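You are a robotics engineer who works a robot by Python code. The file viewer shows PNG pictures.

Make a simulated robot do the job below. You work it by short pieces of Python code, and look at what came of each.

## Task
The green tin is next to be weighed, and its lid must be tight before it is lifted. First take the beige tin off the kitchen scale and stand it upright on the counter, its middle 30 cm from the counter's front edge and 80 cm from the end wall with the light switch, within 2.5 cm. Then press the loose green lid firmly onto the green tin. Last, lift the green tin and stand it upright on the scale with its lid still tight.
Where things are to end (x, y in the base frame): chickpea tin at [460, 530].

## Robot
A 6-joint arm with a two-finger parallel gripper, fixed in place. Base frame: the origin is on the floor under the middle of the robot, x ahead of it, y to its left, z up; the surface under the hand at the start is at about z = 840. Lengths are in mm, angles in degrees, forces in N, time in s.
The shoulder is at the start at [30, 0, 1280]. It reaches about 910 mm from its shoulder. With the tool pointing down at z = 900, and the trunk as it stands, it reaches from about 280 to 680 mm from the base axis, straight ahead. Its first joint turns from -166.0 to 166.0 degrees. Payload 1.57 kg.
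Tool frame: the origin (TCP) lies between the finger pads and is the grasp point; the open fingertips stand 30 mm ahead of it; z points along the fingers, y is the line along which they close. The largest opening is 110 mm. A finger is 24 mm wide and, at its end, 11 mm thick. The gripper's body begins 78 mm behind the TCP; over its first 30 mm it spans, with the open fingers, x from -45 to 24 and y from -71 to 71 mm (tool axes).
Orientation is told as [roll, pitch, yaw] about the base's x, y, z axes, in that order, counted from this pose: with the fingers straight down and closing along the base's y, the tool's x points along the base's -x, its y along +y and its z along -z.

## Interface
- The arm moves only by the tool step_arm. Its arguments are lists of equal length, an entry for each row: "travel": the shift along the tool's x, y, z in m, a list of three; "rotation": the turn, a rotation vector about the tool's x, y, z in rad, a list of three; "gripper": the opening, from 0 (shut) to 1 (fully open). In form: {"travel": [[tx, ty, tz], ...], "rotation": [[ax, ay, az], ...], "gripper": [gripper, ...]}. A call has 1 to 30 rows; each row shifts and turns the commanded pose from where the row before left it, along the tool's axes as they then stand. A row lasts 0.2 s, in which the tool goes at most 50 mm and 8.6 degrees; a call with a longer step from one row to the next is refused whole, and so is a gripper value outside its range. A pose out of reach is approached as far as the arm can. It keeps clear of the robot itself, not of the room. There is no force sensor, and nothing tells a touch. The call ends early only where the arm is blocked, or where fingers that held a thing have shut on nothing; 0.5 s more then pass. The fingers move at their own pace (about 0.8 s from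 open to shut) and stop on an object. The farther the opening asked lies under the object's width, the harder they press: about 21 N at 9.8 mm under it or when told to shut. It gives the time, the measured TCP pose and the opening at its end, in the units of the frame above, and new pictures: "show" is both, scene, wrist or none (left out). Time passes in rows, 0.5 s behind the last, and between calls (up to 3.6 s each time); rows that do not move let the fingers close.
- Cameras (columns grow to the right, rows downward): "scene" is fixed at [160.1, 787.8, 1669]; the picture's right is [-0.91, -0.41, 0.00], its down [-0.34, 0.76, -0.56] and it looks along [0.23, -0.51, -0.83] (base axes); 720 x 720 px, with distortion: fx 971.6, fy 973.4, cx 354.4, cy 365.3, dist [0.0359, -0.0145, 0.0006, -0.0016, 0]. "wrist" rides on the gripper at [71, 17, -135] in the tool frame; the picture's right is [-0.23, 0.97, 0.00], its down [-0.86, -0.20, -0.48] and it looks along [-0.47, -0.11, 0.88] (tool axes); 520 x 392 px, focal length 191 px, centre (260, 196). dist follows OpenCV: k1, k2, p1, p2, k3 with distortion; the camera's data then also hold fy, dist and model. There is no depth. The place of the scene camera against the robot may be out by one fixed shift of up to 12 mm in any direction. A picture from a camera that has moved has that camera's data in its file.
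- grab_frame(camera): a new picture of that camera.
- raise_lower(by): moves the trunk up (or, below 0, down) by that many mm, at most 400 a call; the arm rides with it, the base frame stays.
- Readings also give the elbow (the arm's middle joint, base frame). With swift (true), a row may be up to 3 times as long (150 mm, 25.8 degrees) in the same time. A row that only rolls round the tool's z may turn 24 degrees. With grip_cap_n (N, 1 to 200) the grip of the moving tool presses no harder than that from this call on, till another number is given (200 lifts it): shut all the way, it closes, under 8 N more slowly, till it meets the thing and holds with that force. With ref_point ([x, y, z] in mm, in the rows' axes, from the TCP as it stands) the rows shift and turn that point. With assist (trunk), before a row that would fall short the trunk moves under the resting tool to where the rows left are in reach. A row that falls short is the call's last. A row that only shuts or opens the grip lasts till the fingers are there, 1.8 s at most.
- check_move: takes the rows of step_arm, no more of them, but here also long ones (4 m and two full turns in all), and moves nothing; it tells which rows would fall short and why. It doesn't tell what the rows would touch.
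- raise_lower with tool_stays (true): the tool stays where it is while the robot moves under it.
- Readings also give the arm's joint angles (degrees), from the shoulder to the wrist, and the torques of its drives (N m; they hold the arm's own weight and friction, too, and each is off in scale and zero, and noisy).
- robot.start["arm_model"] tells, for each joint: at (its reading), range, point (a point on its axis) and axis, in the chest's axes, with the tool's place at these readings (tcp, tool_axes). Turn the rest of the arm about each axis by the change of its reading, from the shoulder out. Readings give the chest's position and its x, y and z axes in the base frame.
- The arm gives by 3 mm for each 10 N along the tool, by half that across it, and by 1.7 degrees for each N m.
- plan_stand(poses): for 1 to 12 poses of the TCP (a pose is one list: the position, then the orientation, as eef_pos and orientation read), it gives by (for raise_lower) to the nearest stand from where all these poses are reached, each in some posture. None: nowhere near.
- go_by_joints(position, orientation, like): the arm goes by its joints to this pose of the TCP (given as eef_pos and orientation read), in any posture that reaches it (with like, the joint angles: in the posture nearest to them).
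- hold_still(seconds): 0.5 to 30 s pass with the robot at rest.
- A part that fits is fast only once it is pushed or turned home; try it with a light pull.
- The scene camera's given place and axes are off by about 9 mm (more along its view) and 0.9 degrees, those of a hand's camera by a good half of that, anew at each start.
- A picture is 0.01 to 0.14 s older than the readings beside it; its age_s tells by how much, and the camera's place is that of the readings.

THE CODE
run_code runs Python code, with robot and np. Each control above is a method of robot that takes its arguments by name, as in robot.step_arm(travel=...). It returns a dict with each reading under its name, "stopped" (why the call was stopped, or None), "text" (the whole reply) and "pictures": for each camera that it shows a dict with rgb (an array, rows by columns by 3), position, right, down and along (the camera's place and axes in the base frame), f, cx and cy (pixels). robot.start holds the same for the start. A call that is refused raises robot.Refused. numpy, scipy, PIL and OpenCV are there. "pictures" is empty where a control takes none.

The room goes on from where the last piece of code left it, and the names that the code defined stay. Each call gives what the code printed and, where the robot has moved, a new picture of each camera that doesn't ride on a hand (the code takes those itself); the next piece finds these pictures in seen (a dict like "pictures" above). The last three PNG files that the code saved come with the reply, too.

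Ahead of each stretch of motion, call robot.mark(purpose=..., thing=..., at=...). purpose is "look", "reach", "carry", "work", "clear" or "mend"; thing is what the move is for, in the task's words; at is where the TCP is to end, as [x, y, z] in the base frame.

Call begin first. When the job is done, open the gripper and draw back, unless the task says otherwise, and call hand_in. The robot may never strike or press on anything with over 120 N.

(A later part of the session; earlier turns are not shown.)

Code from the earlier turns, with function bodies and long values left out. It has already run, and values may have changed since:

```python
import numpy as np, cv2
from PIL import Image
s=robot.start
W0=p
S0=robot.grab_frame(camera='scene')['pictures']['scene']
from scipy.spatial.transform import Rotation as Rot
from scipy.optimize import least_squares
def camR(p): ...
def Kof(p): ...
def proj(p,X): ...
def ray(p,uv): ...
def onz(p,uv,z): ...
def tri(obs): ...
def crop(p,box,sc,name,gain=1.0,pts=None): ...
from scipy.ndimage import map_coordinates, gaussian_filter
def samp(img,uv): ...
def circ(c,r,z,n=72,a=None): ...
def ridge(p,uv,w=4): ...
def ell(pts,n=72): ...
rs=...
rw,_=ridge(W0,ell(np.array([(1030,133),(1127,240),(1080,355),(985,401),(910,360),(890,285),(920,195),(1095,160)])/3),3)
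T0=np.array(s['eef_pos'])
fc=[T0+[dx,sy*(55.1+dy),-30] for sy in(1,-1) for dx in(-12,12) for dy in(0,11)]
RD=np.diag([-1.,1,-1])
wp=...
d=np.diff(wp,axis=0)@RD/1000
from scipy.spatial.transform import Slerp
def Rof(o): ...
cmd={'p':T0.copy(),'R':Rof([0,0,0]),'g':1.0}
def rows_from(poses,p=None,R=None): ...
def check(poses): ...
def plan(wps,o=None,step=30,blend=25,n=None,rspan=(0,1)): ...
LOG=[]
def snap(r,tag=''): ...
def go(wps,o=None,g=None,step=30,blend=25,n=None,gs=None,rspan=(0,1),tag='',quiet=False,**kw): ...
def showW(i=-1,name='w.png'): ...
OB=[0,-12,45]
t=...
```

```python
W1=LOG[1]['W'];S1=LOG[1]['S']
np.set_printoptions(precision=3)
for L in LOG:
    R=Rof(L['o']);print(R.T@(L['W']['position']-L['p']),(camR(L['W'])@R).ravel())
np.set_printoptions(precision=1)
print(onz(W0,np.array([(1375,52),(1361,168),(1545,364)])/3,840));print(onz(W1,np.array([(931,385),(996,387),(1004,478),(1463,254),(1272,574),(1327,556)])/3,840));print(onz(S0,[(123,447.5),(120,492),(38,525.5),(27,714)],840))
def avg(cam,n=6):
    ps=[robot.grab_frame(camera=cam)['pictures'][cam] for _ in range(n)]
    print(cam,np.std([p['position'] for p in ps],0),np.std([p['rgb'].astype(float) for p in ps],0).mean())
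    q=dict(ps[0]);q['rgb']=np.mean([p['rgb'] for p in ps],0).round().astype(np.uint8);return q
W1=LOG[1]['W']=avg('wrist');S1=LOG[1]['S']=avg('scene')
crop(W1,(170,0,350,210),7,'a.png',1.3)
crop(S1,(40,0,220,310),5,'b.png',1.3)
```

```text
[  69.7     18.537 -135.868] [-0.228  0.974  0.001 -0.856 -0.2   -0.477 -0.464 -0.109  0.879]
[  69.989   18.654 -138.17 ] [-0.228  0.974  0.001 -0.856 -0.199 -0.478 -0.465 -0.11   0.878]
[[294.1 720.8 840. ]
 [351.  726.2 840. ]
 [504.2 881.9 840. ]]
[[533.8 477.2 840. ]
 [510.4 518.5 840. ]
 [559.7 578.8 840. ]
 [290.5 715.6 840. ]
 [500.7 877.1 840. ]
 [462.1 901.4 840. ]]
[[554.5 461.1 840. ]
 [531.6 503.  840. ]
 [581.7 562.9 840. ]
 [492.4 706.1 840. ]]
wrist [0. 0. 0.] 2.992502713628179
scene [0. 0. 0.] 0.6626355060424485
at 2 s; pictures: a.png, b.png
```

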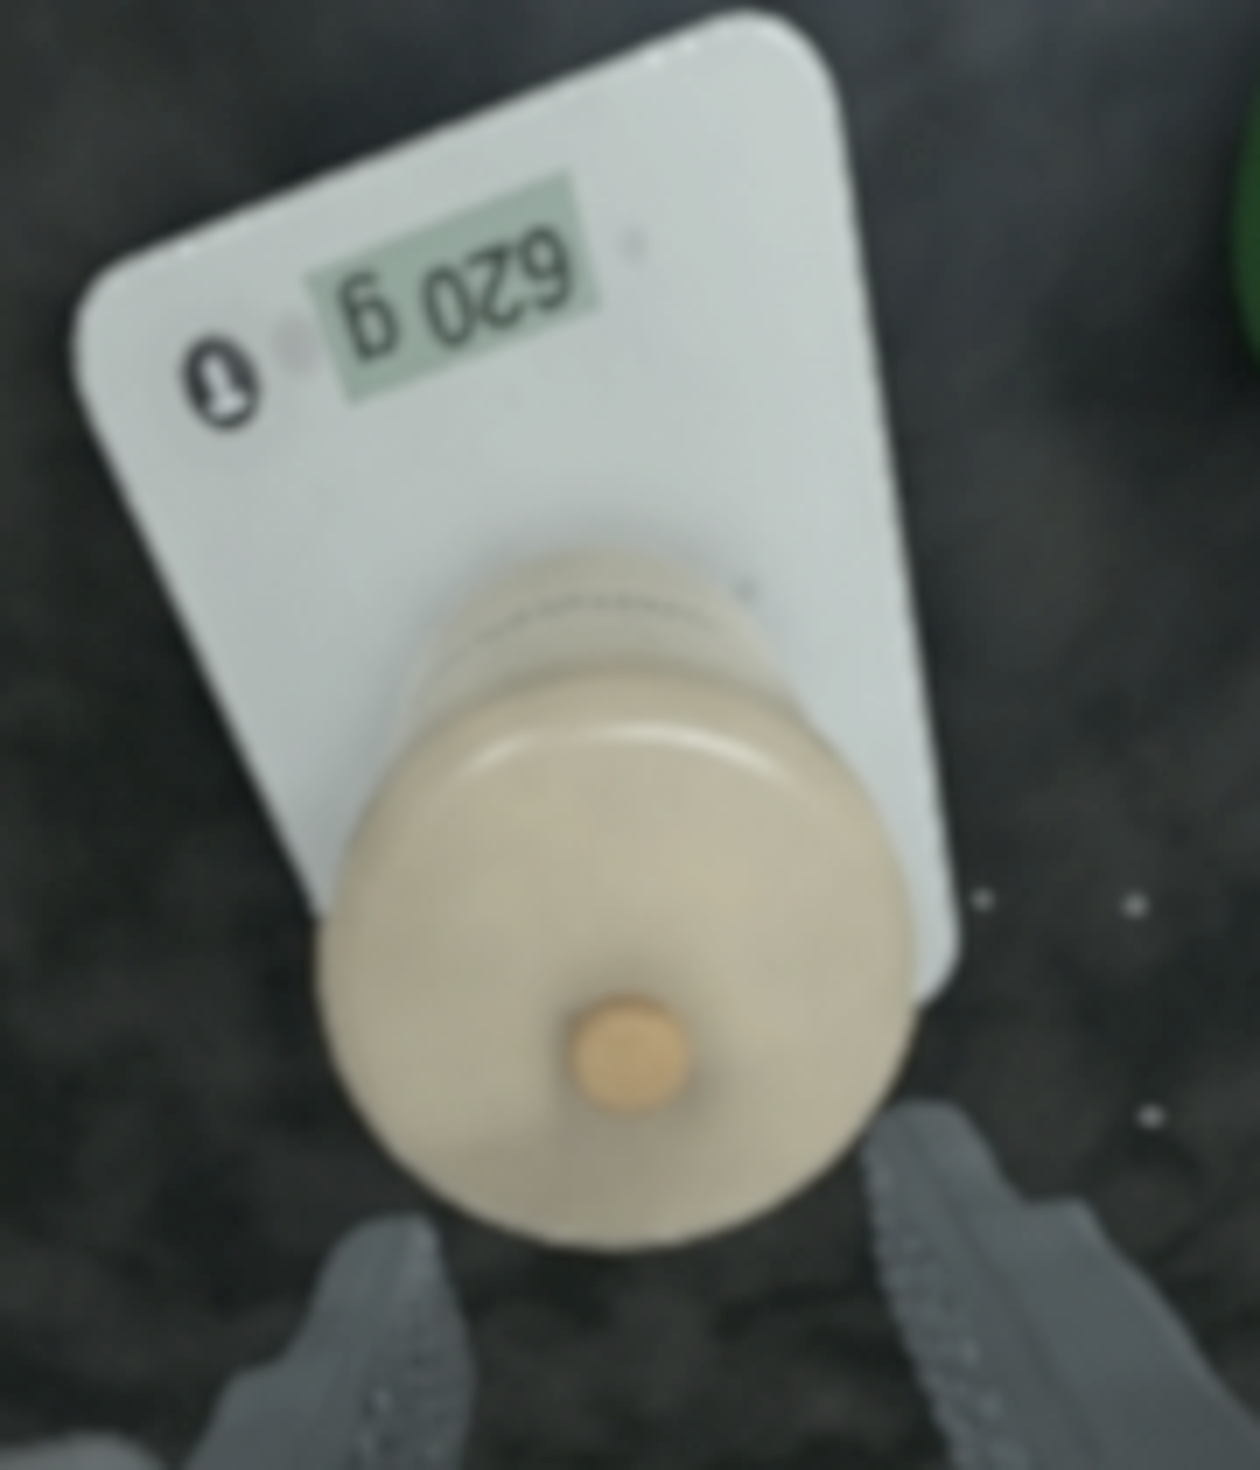

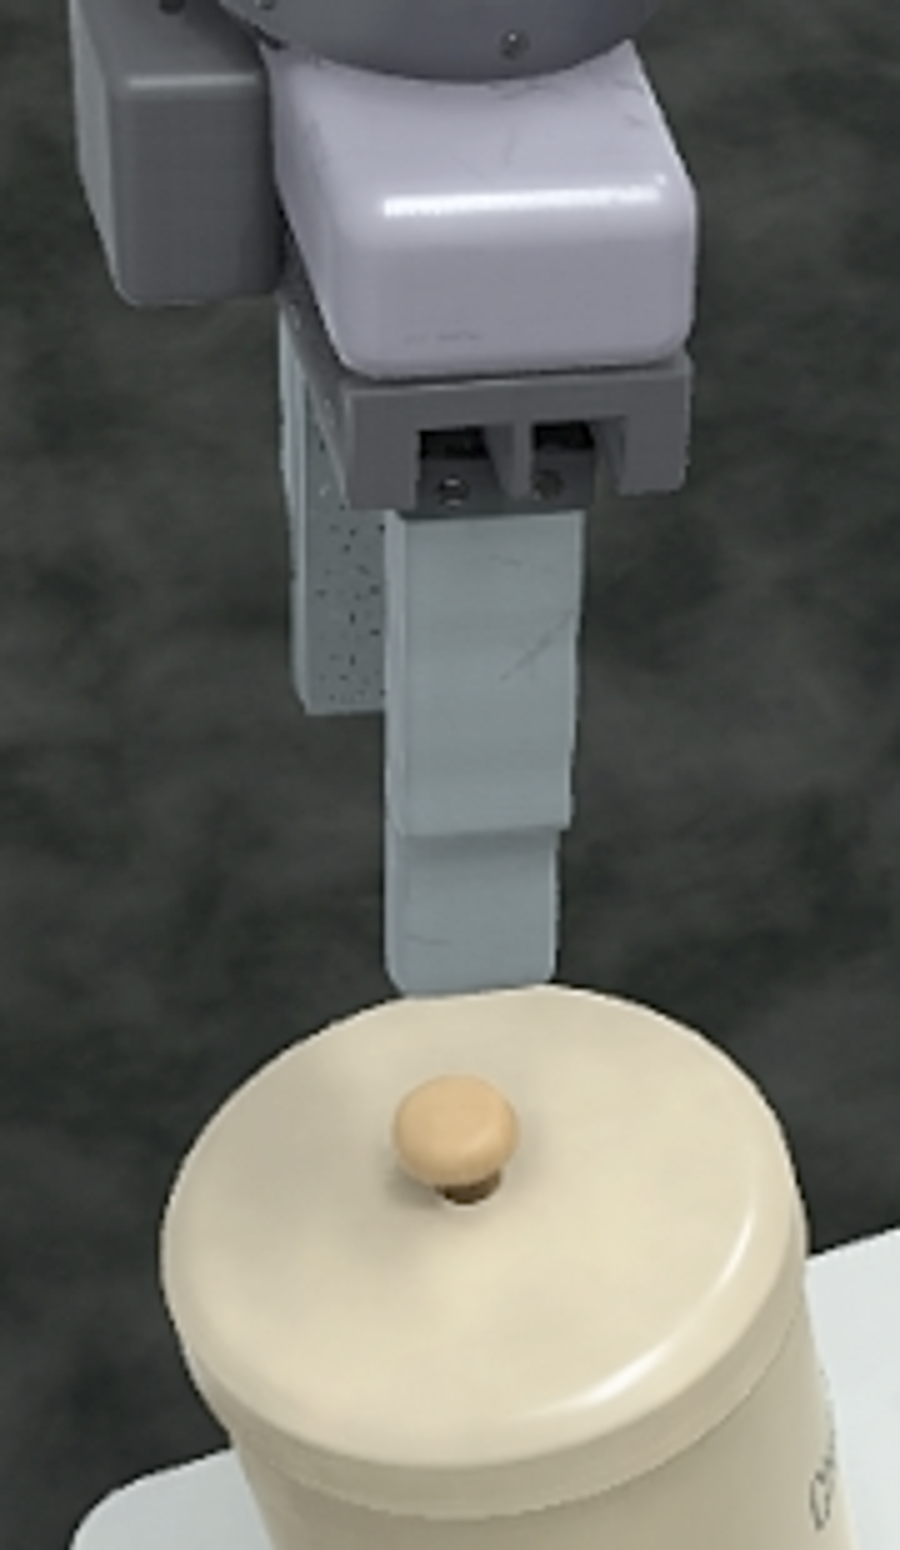

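```python
def px(x,y,sc,o=(0,0)): return np.array([o[0]+(x+.5)/sc-.5,o[1]+(y+.5)/sc-.5])
CT=np.array([71,17,-135.]);RCT=Rot.from_matrix(np.array([[-.2277,.9737,0],[-.8559,-.2002,-.4767],[-.4642,-.1085,.8791]])).as_matrix()
def toolpose(L):
    R=Rot.from_matrix(camR(L['W']).T@RCT).as_matrix();return L['W']['position']-R@CT,R
def blob(p,uv,w=3):
    g=gaussian_filter(p['rgb'].astype(float).mean(2),.8);s_=np.arange(-w,w+.01,.05)
    G=np.stack(np.meshgrid(uv[0]+s_,uv[1]+s_),-1);v=samp(g,G);return G.reshape(-1,2)[v.argmax()]
sa=lambda x,y:px(x,y,5,(40,180)); w0a=lambda x,y:px(x,y,6,(140,130)); w1a=lambda x,y:px(x,y,7,(170,0))
# name -> (plane or None, [(view, uv, sigma)])
PT={'T':('zs',[('S',sa(1001,403),.4),(0,w0a(558,408),.4),(1,w1a(220,383),.3)]),
'd1':('zs',[('S',sa(993,508),.4),(0,w0a(612,368),.8),(1,w1a(350,405),.4)]),
'd2':('zs',[('S',sa(1098,475),.4),(0,w0a(563,343),.8),(1,w1a(304,274),.4)]),
'd3':('zs',[('S',sa(1203,685),.4),(0,w0a(630,227),.8),(1,w1a(570,168),.4)]),
'd4':('zs',[('S',sa(1095,722),.4),(0,w0a(677,252),.8),(1,w1a(602,308),.4)]),
'm1':('zs',[('S',sa(1150,746),.5),(0,w0a(672,216),.6),(1,w1a(634,244),.4)]),
'm2':('zs',[('S',sa(833,891),.6),(0,w0a(840,279),.6),(1,w1a(745,588),.4)]),
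'c1':('zc',[('S',blob(S1,(123,447.5)),.3),(1,blob(W1,px(931,385,3)),.3)]),
'c2':('zc',[('S',blob(S1,(120,492)),.3),(1,blob(W1,px(996,387,3)),.3)]),
'c3':('zc',[('S',blob(S1,(38,525.5)),.3),(1,blob(W1,px(1004,478,3)),.3)]),
'c4':('zc',[(0,blob(W0,px(1375,52,3)),.3),(1,blob(W1,px(1463,254,3)),.3)]),
'c5':('zc',[(0,blob(W0,px(1545,364,3),2),.3),(1,blob(W1,px(1272,574,3),2),.3)]),
'bk':(None,[('S',px(456,1131,5,(40,0)),.4),(1,w1a(630,1056),.3)]),
}
RIM=[('S',rs),(0,rw)]
sb=lambda x,y:px(x,y,5,(210,30))
# fingertip inner corners: (camera, log index, sign x, sign y, uv, sigma)
FG=[('W',0,1,1,w0a(1111,133),.8),('W',0,-1,1,w0a(1122,280),1),('W',0,1,-1,w0a(368,296),.8),('W',0,-1,-1,w0a(424,432),.8),
('W',1,1,1,w1a(862,1108),1.2),('W',1,1,-1,w1a(432,1213),.8),('W',1,-1,-1,w1a(476,1365),1.2),
('S',0,-1,-1,sb(578,614),.8),('S',0,1,-1,sb(713,661),.8),('S',1,-1,-1,px(307,716,5,(40,0)),.8)]
def camW(L,P,i=None):
    p,R=tp(L,P,i);Rc=Rot.from_rotvec(np.radians(P['wr'])).as_matrix()@RCT@R.T
    return dict(L['W'],position=p+R@(CT+P['wt']),right=Rc[0],down=Rc[1],along=Rc[2],f=190.7*(1+P['wf'][0]/100))
def tp(L,P,i=None):
    p,R=toolpose(L)
    if i is not None and f'e{i}' in P: e=P[f'e{i}'];p=p+e[:3];R=Rot.from_rotvec(np.radians(e[3:])).as_matrix()@R
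    return p,R
RS0=Rot.from_matrix(camR(S0)).as_matrix()
def camS(P,pic=None):
    Rc=Rot.from_rotvec(np.radians(P['sr'])).as_matrix()@RS0
    return dict(pic or S0,position=S0['position']+P['st'],right=Rc[0],down=Rc[1],along=Rc[2])
P=dict(wr=np.zeros(3),wt=np.zeros(3),wf=np.zeros(1),sr=np.zeros(3),st=np.zeros(3),zs=np.array([860.]),zc=np.array([841.]),rim=np.array([350,458,985,52.]),tip=np.array([30.,0,12]))
EXTRA=[]
def BA(verbose=True):
    global P
    views=sorted({v for _,o in PT.values() for v,_,_ in o if v!='S'}|{v for v,_ in RIM if v!='S'}|{f[1] for f in FG})
    for v in views: P.setdefault(f'e{v}',np.zeros(6))
    def cams(Q): return {'S':camS(Q),**{v:camW(LOG[v],Q,v) for v in views}}
    C=cams(P)
    for k,(pl,o) in PT.items():
        if 'p_'+k not in P: P['p_'+k]=onz(C[o[0][0]],o[0][1],P[pl][0])[0,:2] if pl else tri([(C[v],uv) for v,uv,_ in o])[0]
    keys=list(P);sz=np.cumsum([0]+[len(P[k]) for k in keys])
    un=lambda x:{k:x[sz[i]:sz[i+1]] for i,k in enumerate(keys)}
    def res(x,d=False):
        Q=un(x);C=cams(Q);r={}
        r['prior']=np.r_[Q['wr']/.5,Q['wt']/4,Q['wf']/.5,Q['sr']/.8,Q['st']/9,(Q['zc']-841)/5,(Q['tip']-[30,0,12])/[1,.7,.5]]
        for v in views:r[f'e{v}']=Q[f'e{v}']/[.4,.4,.4,.06,.06,.06]
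        for k,(pl,o) in PT.items():
            X=np.r_[Q['p_'+k],Q[pl]] if pl else Q['p_'+k]
            r[k]=np.concatenate([(proj(C[v],X)[0]-uv)/sg for v,uv,sg in o])
        for v,uv in RIM:
            X=onz(C[v],uv,Q['rim'][2]);r[f'rim{v}']=(np.hypot(*(X[:,:2]-Q['rim'][:2]).T)-Q['rim'][3])/.8
        f=[]
        for c,i,sx,sy,uv,sg in FG:
            p,R=tp(LOG[i],Q,i);X=p+R@[sx*Q['tip'][2],sy*(LOG[i]['gap']/2+Q['tip'][1]),Q['tip'][0]]
            f.append((proj(C['S' if c=='S' else i],X)[0]-uv)/sg)
        r['fing']=np.concatenate(f)
        for j,fn in enumerate(EXTRA): r[f'x{j}']=fn(Q,C)
        return r if d else np.concatenate(list(r.values()))
    f=least_squares(res,np.concatenate([P[k] for k in keys]),loss='soft_l1',f_scale=2,x_scale='jac');P=un(f.x)
    sd=un(np.sqrt(np.diag(np.linalg.inv(f.jac.T@f.jac))))
    with np.printoptions(precision=2):
        for k in keys:
            if verbose or not(k.startswith('p_') and len(P[k])==2): print(k,P[k],'+-',sd[k])
    for k,v in res(f.x,True).items(): print(k,v if (len(v)<40 and verbose) else 'rms %.2f'%np.sqrt(np.mean(v**2)),end='\n' if verbose else '; ')
BA()
```

```text
wr [ 0.23 -0.02 -0.24] +- [0.18 0.19 0.18]
wt [-3.29 -4.68  4.88] +- [0.89 0.68 1.61]
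wf [0.] +- [0.43]
sr [ 0.45 -0.09  0.19] +- [0.22 0.25 0.16]
st [ -2.22   2.26 -12.83] +- [2.95 4.23 3.32]
zs [859.39] +- [2.28]
zc [840.53] +- [2.3]
rim [355.97 456.72 975.2   52.65] +- [0.76 0.72 1.79 0.3 ]
tip [29.71  0.64 11.93] +- [0.97 0.46 0.25]
e0 [ 0.02 -0.2   0.3   0.01 -0.02 -0.02] +- [0.39 0.4  0.4  0.06 0.06 0.06]
e1 [-0.02  0.2  -0.27 -0.02  0.    0.  ] +- [0.39 0.4  0.39 0.06 0.06 0.06]
p_T [538.54 240.29] +- [1.17 1.21]
p_d1 [526.87 266.09] +- [1.11 1.1 ]
p_d2 [511.12 248.86] +- [1.12 1.17]
p_d3 [466.56 288.33] +- [1.02 0.98]
p_d4 [482.28 305.62] +- [0.99 0.93]
p_m1 [469.43 306.16] +- [1.   0.93]
p_m2 [509.79 363.47] +- [0.98 0.84]
p_c1 [540.41 475.54] +- [0.94 0.95]
p_c2 [517.82 516.78] +- [0.93 1.03]
p_c3 [566.67 575.17] +- [1.13 1.26]
p_c4 [300.41 711.83] +- [1.58 1.97]
p_c5 [509.17 872.15] +- [1.8  2.64]
p_bk [ 565.82  356.02 1019.05] +- [0.77 0.59 1.46]
prior [ 0.5 -0.  -0.5 -0.8 -1.2  1.2  0.   0.6 -0.1  0.2 -0.2  0.3 -1.4 -0.1 -0.3  0.9 -0.1]
e0 [ 0.1 -0.5  0.8  0.2 -0.4 -0.3]
e1 [-0.1  0.5 -0.7 -0.4  0.1  0.1]
T [ 0.3  0.   0.2  0.3 -0.   0.1]
d1 [-0.3  0.4 -0.2  0.7 -0.3 -0.5]
d2 [ 0.1 -0.2 -0.9  0.6  0.5  0.1]
d3 [ 0.   0.1 -1.3 -1.3 -0.1  0.4]
d4 [-0.1 -0.1  0.3 -0.7 -0.1 -0.1]
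m1 [ 0.1 -0.2 -0.2  0.4  0.3  0.1]
m2 [ 0.4  0.1  0.3  0.6 -0.   0.2]
c1 [-0.1 -0.2  0.4 -0.2]
c2 [-0.1 -0.   0.  -0.2]
c3 [-0.2 -0.   0.  -0.5]
c4 [-0.  -0.4 -0.4  0.1]
c5 [ 0.1  0.2 -0.1 -0.3]
bk [-0.3 -0.1  0.1 -0.4]
rimS rms 0.17
rim0 rms 0.24
fing [-0.1 -0.8 -0.   0.2  0.2  0.4  0.1 -0.5 -0.5  0.5 -1.4 -0.3  0.2  0.7 -1.3  0.3 -0.5  0.1  1.3 -0.2]
at 2 s; pictures: none, as the robot has not moved
```

```python
CS=camS(P);bk=P['p_bk']
def near_z(C,uv,c,r):
    f=least_squares(lambda z:np.hypot(*(onz(C,uv,z[0])[0,:2]-c[:2]))-r,[1200.]);return f.x[0]
dist=(bk-CS['position'])@CS['along']
print('knob dia',(519-393)/5*dist/971.6,'stem dia',(502-435)/5*dist/971.6)
print('stem base z',near_z(CS,px(470,1203,5,(40,0)),bk,5.8))
print('lid skirt bottom z',near_z(CS,px(500,1517,5,(40,0)),bk,55),'skirt top',near_z(CS,px(500,1465,5,(40,0)),bk,55))
Pb=onz(CS,np.array([(370,880),(450,950),(590,985),(740,945),(840,855),(870,790)])/5+[40,180]-.4,P['zs'][0]+1)
print('base',least_squares(lambda q:np.hypot(Pb[:,0]-q[0],Pb[:,1]-q[1])-q[2],[550,350,50]).x)
print('green knob',tri([(CS,px(628,1207,4,(200,360))),(camW(LOG[1],P,1),px(1550,-5,3))]), onz(CS,px(628,1207,4,(200,360)),880))
crop(S1,(105,200,160,255),16,'a.png');crop(S1,(280,595,435,720),8,'b.png',1.3)
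```

```text
knob dia 21.837873471006887 stem dia 11.612202559979853
stem base z 1006.7712985958672
lid skirt bottom z 980.9740002799424 skirt top 995.1368131644573
base [564.7 355.6  52.3]
green knob (array([251.4, 579.4, 879.5]), [2.024749902991507, 2.024749902991494]) [[249.6 578.3 880. ]]
at 2 s; pictures: a.png, b.png
```

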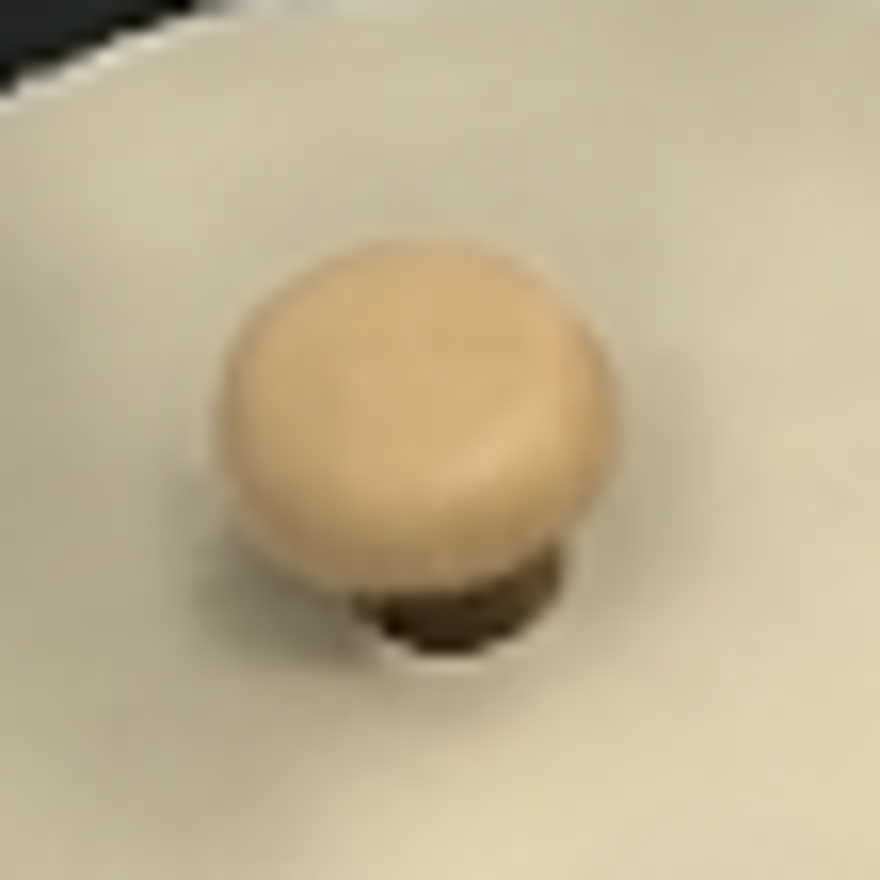

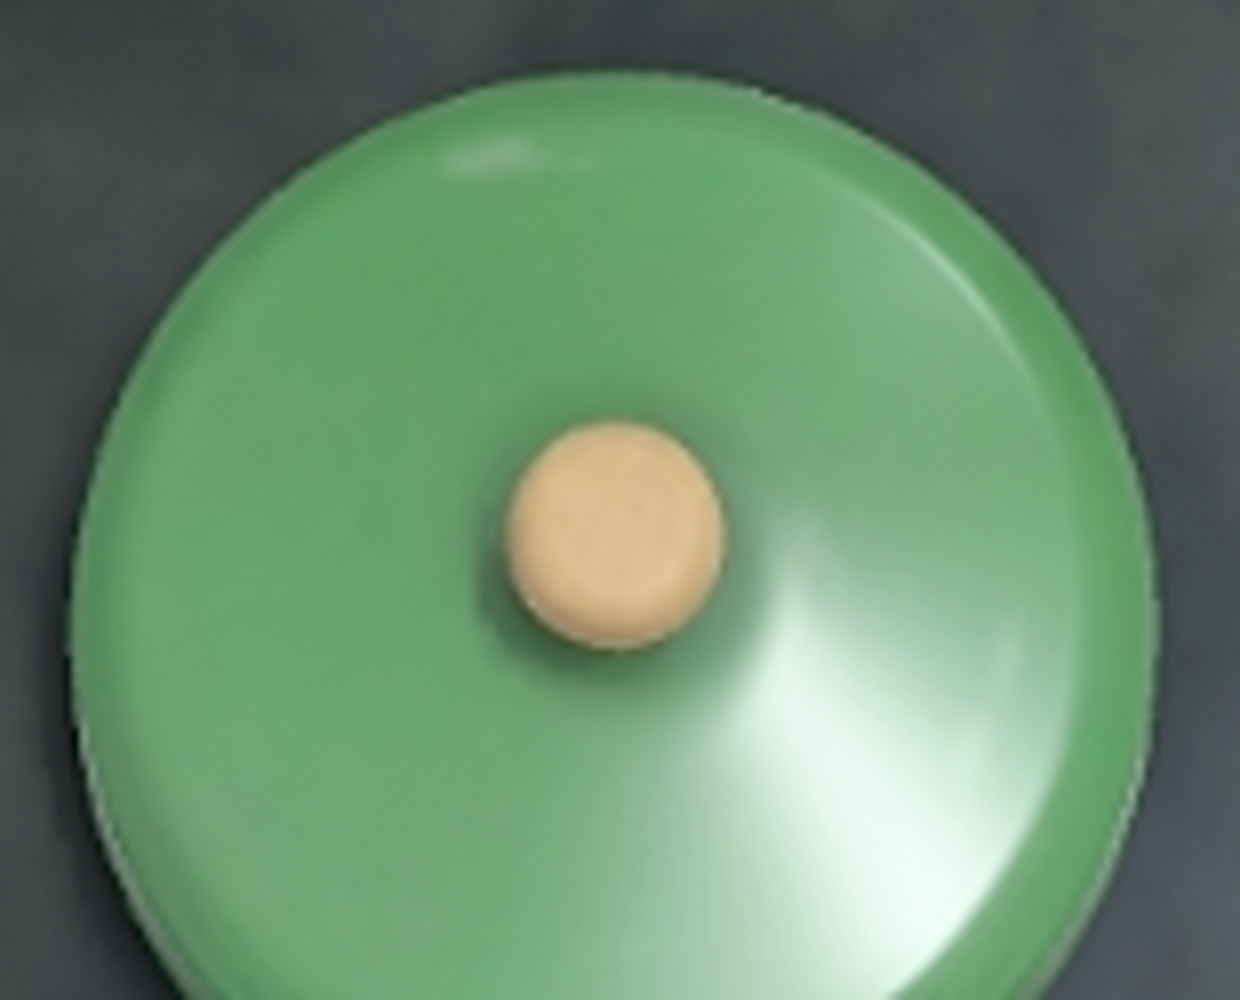

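```python
off=np.mean([toolpose(L)[0]-L['cp'] for L in LOG],0);print([toolpose(L)[0]-L['cp'] for L in LOG])
cmd['p']=cmd['p']+off
for L in LOG:L['cp']=L['cp']+off
def snap(r,tag=''):
    def av(cam,n):
        ps=[robot.grab_frame(camera=cam)['pictures'][cam] for _ in range(n)]
        q=dict(ps[-1]);q['rgb']=np.mean([p['rgb'] for p in ps],0).round().astype(np.uint8);return q
    LOG.append(dict(W=av('wrist',3),S=av('scene',1),p=np.array(r['eef_pos']),o=np.array(r['orientation']),gap=r['finger_gap'],cp=cmd['p'].copy(),cR=cmd['R'].copy(),tq=np.array(r['joint torques']),q=np.array(r['joint angles']),chest=np.array(r['chest position']),tag=tag))
    return LOG[-1]
GB=bk-22*Rof(OB)[:,2]
robot.mark(purpose='reach',thing='beige tin',at=GB.tolist())
go([GB],OB,0.4,step=20,tag='at beige knob');showW()
print(toolpose(LOG[-1])[0],proj(camW(LOG[-1],P),bk))
crop(LOG[-1]['W'],(200,130,330,240),10,'a.png',1,proj(camW(LOG[-1],P),circ(bk,11,bk[2])));crop(LOG[-1]['S'],(60,130,220,320),6,'b.png')
```

```text
[array([1.3, 1.4, 0.9]), array([1.8, 0.8, 2.1])]
# 2 cmd [ 562.6  352.8 1040.6] stopped None
time: 4.0
eef_pos: [563.5, 352.9, 1039.9]
orientation: [0.1, -11.9, 45.1]
finger_gap: 43.6
joint angles: [-32.5, 58.0, 0.0, 67.3, -9.5, 50.4, -28.4]
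joint torques: [0.19, -22.79, -0.1, -6.05, 0.07, -0.06, 0.1]
elbow: [290.3, 167.7, 1429.9]
joints allow a turn about the tool's z of: [200.0, -140.0]
trunk travel left (down, up): [-273.0, 317.0]
chest position: [0.2, 0.7, 1281.1]
chest axes: [[1.0, 0.0, 0.0], [0.0, 1.0, -0.0001], [0.0, 0.0001, 1.0]]
[ 562.8  353.9 1041.6] [[262.7 180.1]]
at 4 s; pictures: scene, w.png, a.png, b.png
```

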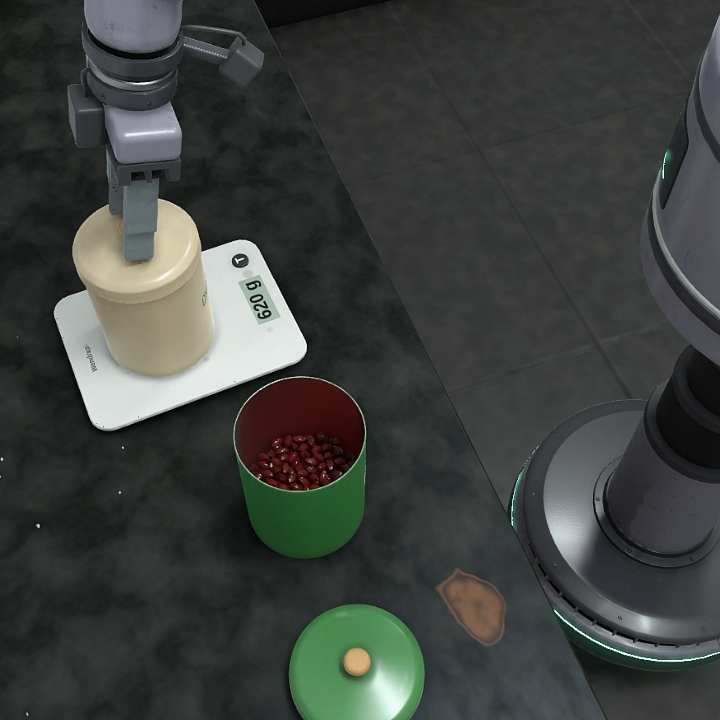

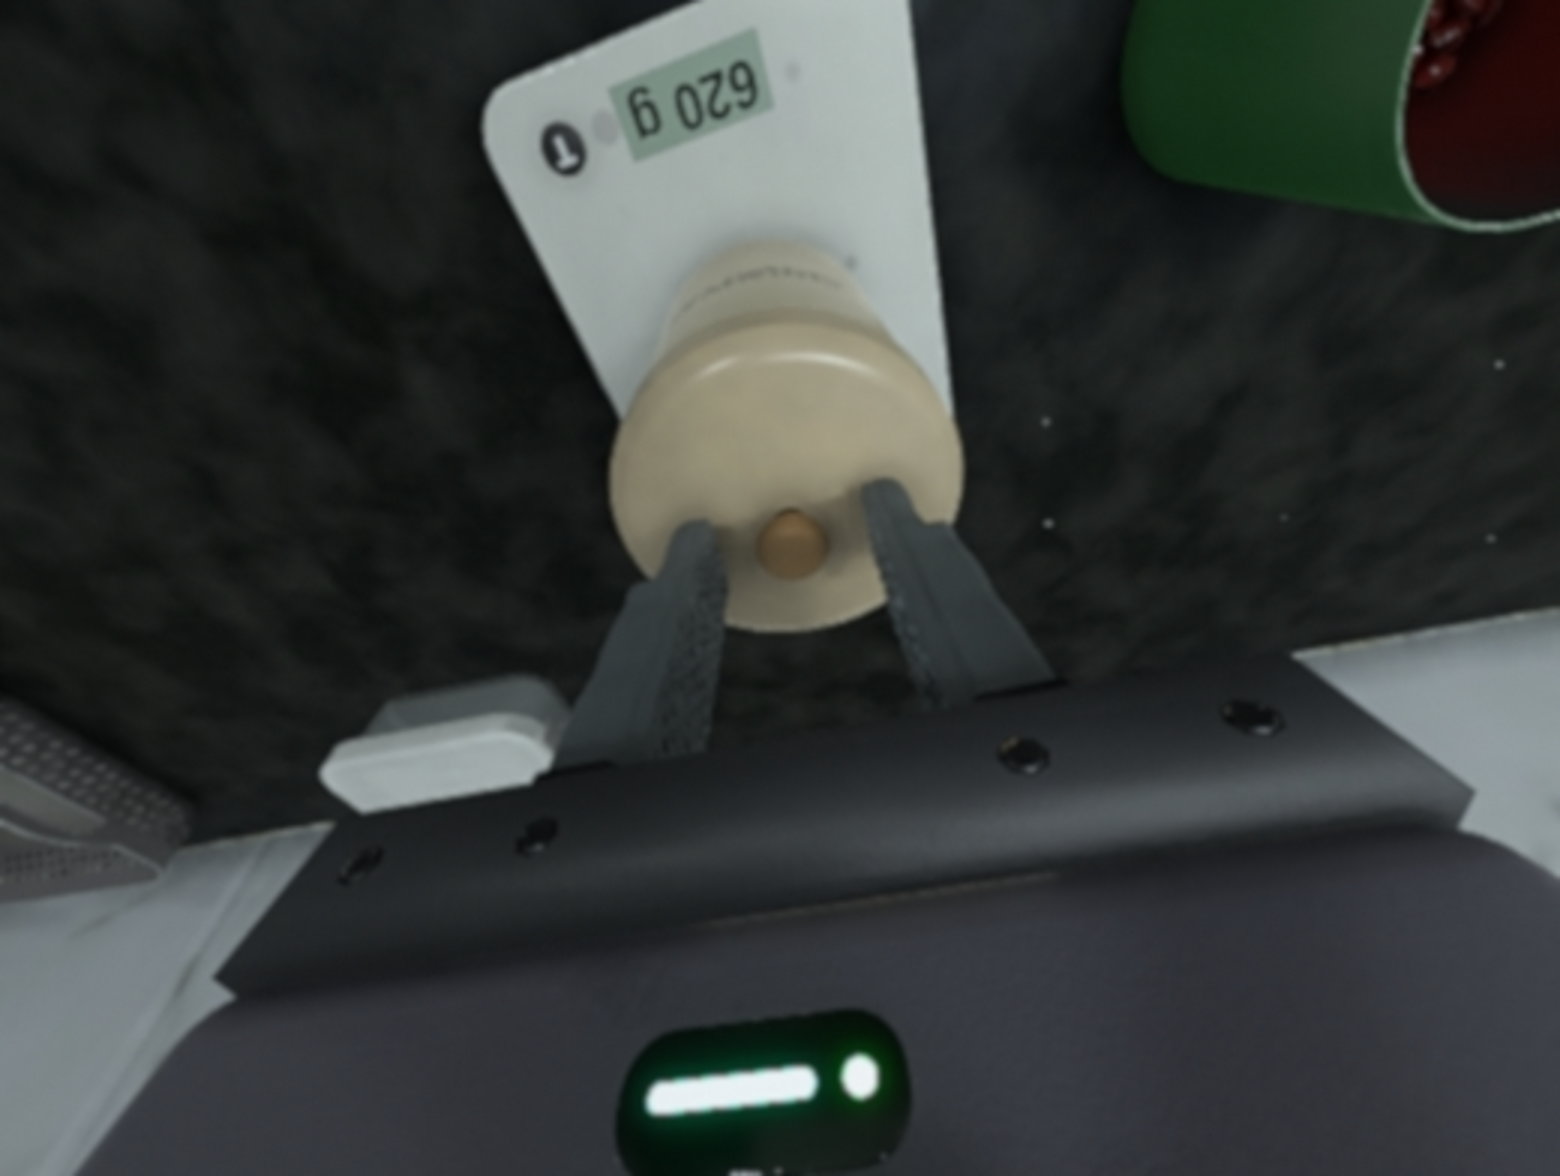

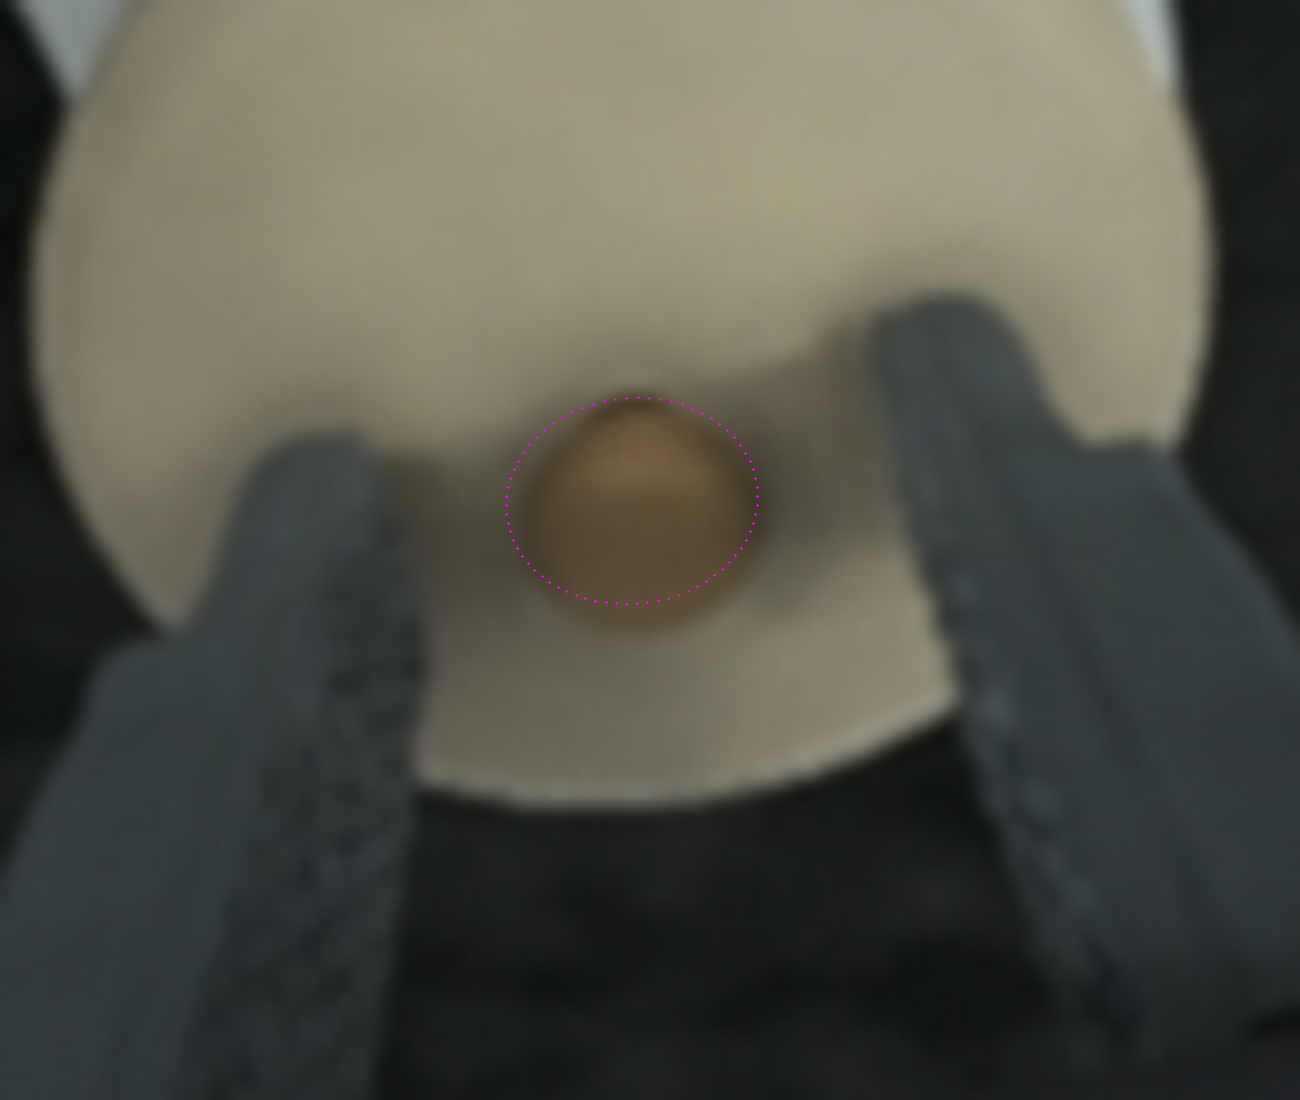

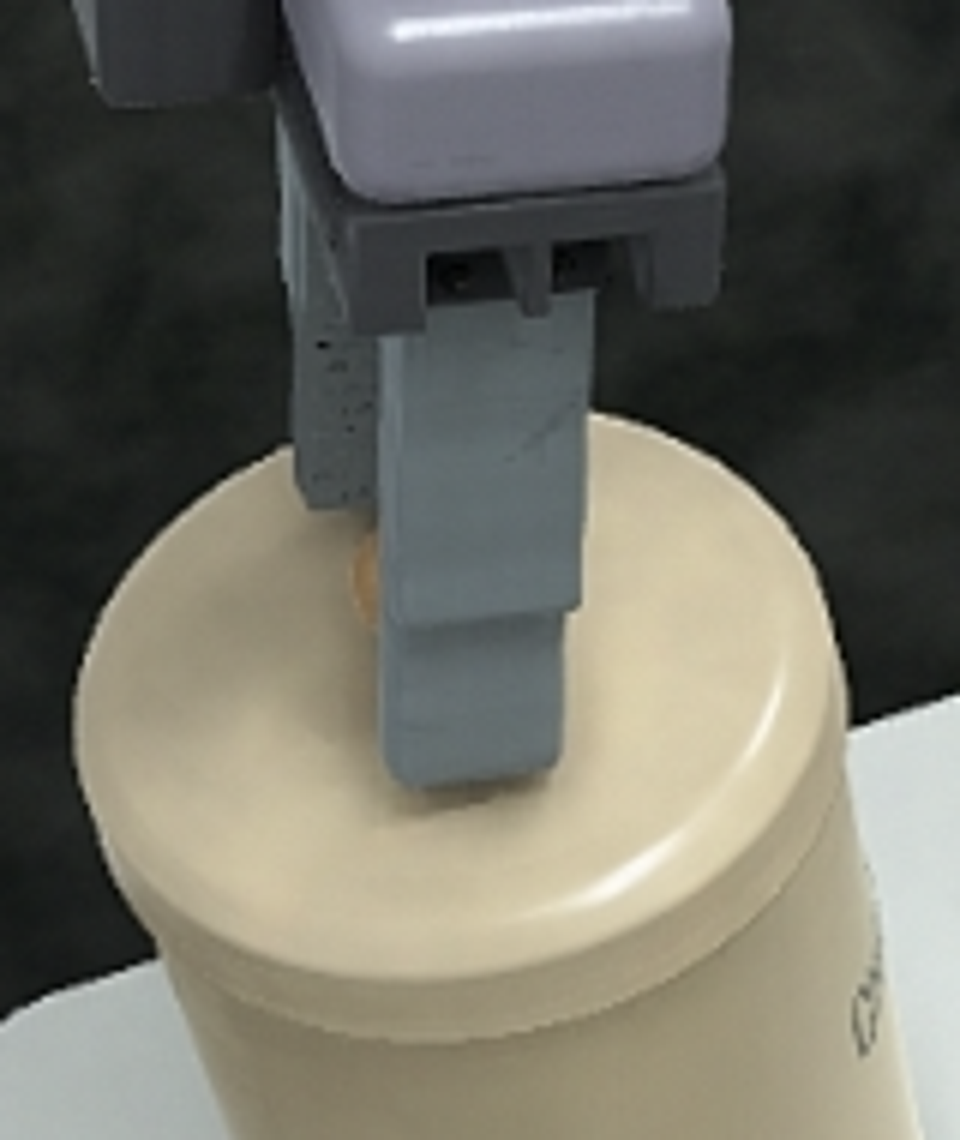

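```python
W2=LOG[2]['W'];w3=lambda x,y:px(x,y,3);w2a=lambda x,y:px(x,y,10,(200,130))
for k,uv,sg in[('T',w3(563,148),.4),('d1',w3(635,163),.5),('d2',w3(609,87),.5),('d3',w3(757,28),.5),('d4',w3(775,107),.5),('m1',w3(792,71),.5),('m2',w3(851,262),.5),('c2',blob(W2,w3(1046,422)),.3),('c3',blob(W2,w3(1048,523)),.3),('bk',w2a(645,522),.5)]:PT[k][1].append((2,uv,sg))
PT['c6']=('zc',[(0,blob(W0,w3(1361,168)),.3),(2,blob(W2,w3(1499,364)),.3)])
PT['c7']=('zc',[('S',blob(S1,(27,714)),.3),(2,blob(W2,w3(1284,517),2),.5)])
FG+=[('W',2,1,1,w2a(866,305),1),('W',2,1,-1,w2a(375,428),1),('W',2,-1,-1,w2a(430,665),1),('S',2,-1,-1,px(308,512,6,(60,130)),.8)]
def addrim(i,w=3,keep=None):
    C=camW(LOG[i],P);uv=proj(C,circ(P['rim'],P['rim'][3],P['rim'][2]));q,c=ridge(LOG[i]['W'],uv,w)
    ok=(uv[:,0]>4)&(uv[:,0]<515)&(uv[:,1]>4)&(c>15)&(np.linalg.norm(q-uv,axis=1)<w-.2)
    if keep is not None: ok&=keep(q)
    RIM.append((i,q[ok]));print('rim pts',i,ok.sum())
addrim(1);addrim(2)
BA(False)
p,R=tp(LOG[2],P,2);print('\nknob in tool',R.T@(P['p_bk']-p))
```

```text
rim pts 1 39
rim pts 2 11
wr [ 0.36 -0.23 -0.1 ] +- [0.13 0.15 0.15]
wt [-2.82 -5.19  5.64] +- [0.59 0.53 1.27]
wf [-0.09] +- [0.39]
sr [0.53 0.21 0.35] +- [0.18 0.19 0.14]
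st [ -4.51  -2.3  -14.  ] +- [2.51 2.88 2.75]
zs [860.65] +- [1.79]
zc [842.14] +- [1.73]
rim [355.74 456.44 976.92  52.38] +- [0.69 0.61 1.34 0.19]
tip [29.52  0.57 11.92] +- [0.99 0.34 0.22]
e0 [ 0.1  -0.05  0.61  0.03 -0.02 -0.02] +- [0.38 0.37 0.43 0.06 0.06 0.05]
e1 [ 0.08  0.7  -0.18  0.01  0.   -0.01] +- [0.31 0.42 0.34 0.05 0.05 0.05]
p_bk [ 565.61  356.57 1019.81] +- [0.58 0.51 1.27]
e2 [-0.17 -0.59 -0.31 -0.04 -0.01  0.02] +- [0.32 0.42 0.37 0.06 0.05 0.05]
prior rms 0.74; e0 rms 0.69; e1 rms 0.75; e2 rms 0.78; T rms 0.39; d1 rms 0.57; d2 rms 0.50; d3 rms 0.68; d4 rms 0.27; m1 rms 0.35; m2 rms 0.35; c1 rms 0.31; c2 rms 0.21; c3 rms 0.36; c4 rms 0.16; c5 rms 0.14; bk rms 0.27; c6 rms 0.33; c7 rms 0.18; rimS rms 0.20; rim0 rms 0.24; rim1 rms 0.13; rim2 rms 0.20; fing rms 0.66; 
knob in tool [ 0.1  0.2 21.9]
at 4 s; pictures: none, as the robot has not moved
```

```python
def grip(g,tag='',**kw):
    r=robot.step_arm(travel=[[0,0,0]],rotation=[[0,0,0]],gripper=[g],**kw);cmd['g']=g;snap(r,tag);print('#',len(LOG)-1,'gap',r['finger_gap'],r['eef_pos'],r['joint torques'],r['stopped']);return r
r=grip(0,'closed beige')
if 15<r['finger_gap']<25:
    robot.mark(purpose='carry',thing='beige tin',at=(GB+[0,0,25]).tolist())
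    go([GB+[0,0,25]],n=5,tag='lift beige')
showW();print(toolpose(LOG[-1])[0])
crop(LOG[-1]['W'],(200,130,330,240),8,'a.png',1.3);crop(LOG[-2]['W'],(200,130,330,240),8,'b.png',1.3)
```

```text
# 3 gap 20.0 [563.4, 352.9, 1039.9] [0.56, -22.67, -0.76, -6.86, -0.08, -0.18, 0.14] None
# 4 cmd [ 562.6  352.8 1065.6] stopped None
time: 6.3
eef_pos: [562.0, 352.5, 1063.4]
orientation: [0.1, -11.9, 45.1]
finger_gap: 20.0
joint angles: [-32.5, 55.6, 0.0, 67.6, -10.4, 53.0, -28.9]
joint torques: [-0.31, -22.49, -0.96, -6.83, 0.02, -0.11, 0.09]
elbow: [285.9, 164.3, 1445.9]
joints allow a turn about the tool's z of: [200.0, -140.0]
trunk travel left (down, up): [-273.0, 317.0]
chest position: [0.2, 0.6, 1281.1]
chest axes: [[1.0, 0.0, 0.0], [0.0, 1.0, 0.0], [0.0, 0.0, 1.0]]
[ 562.8  351.4 1064.6]
at 6 s; pictures: scene, w.png, a.png, b.png
```

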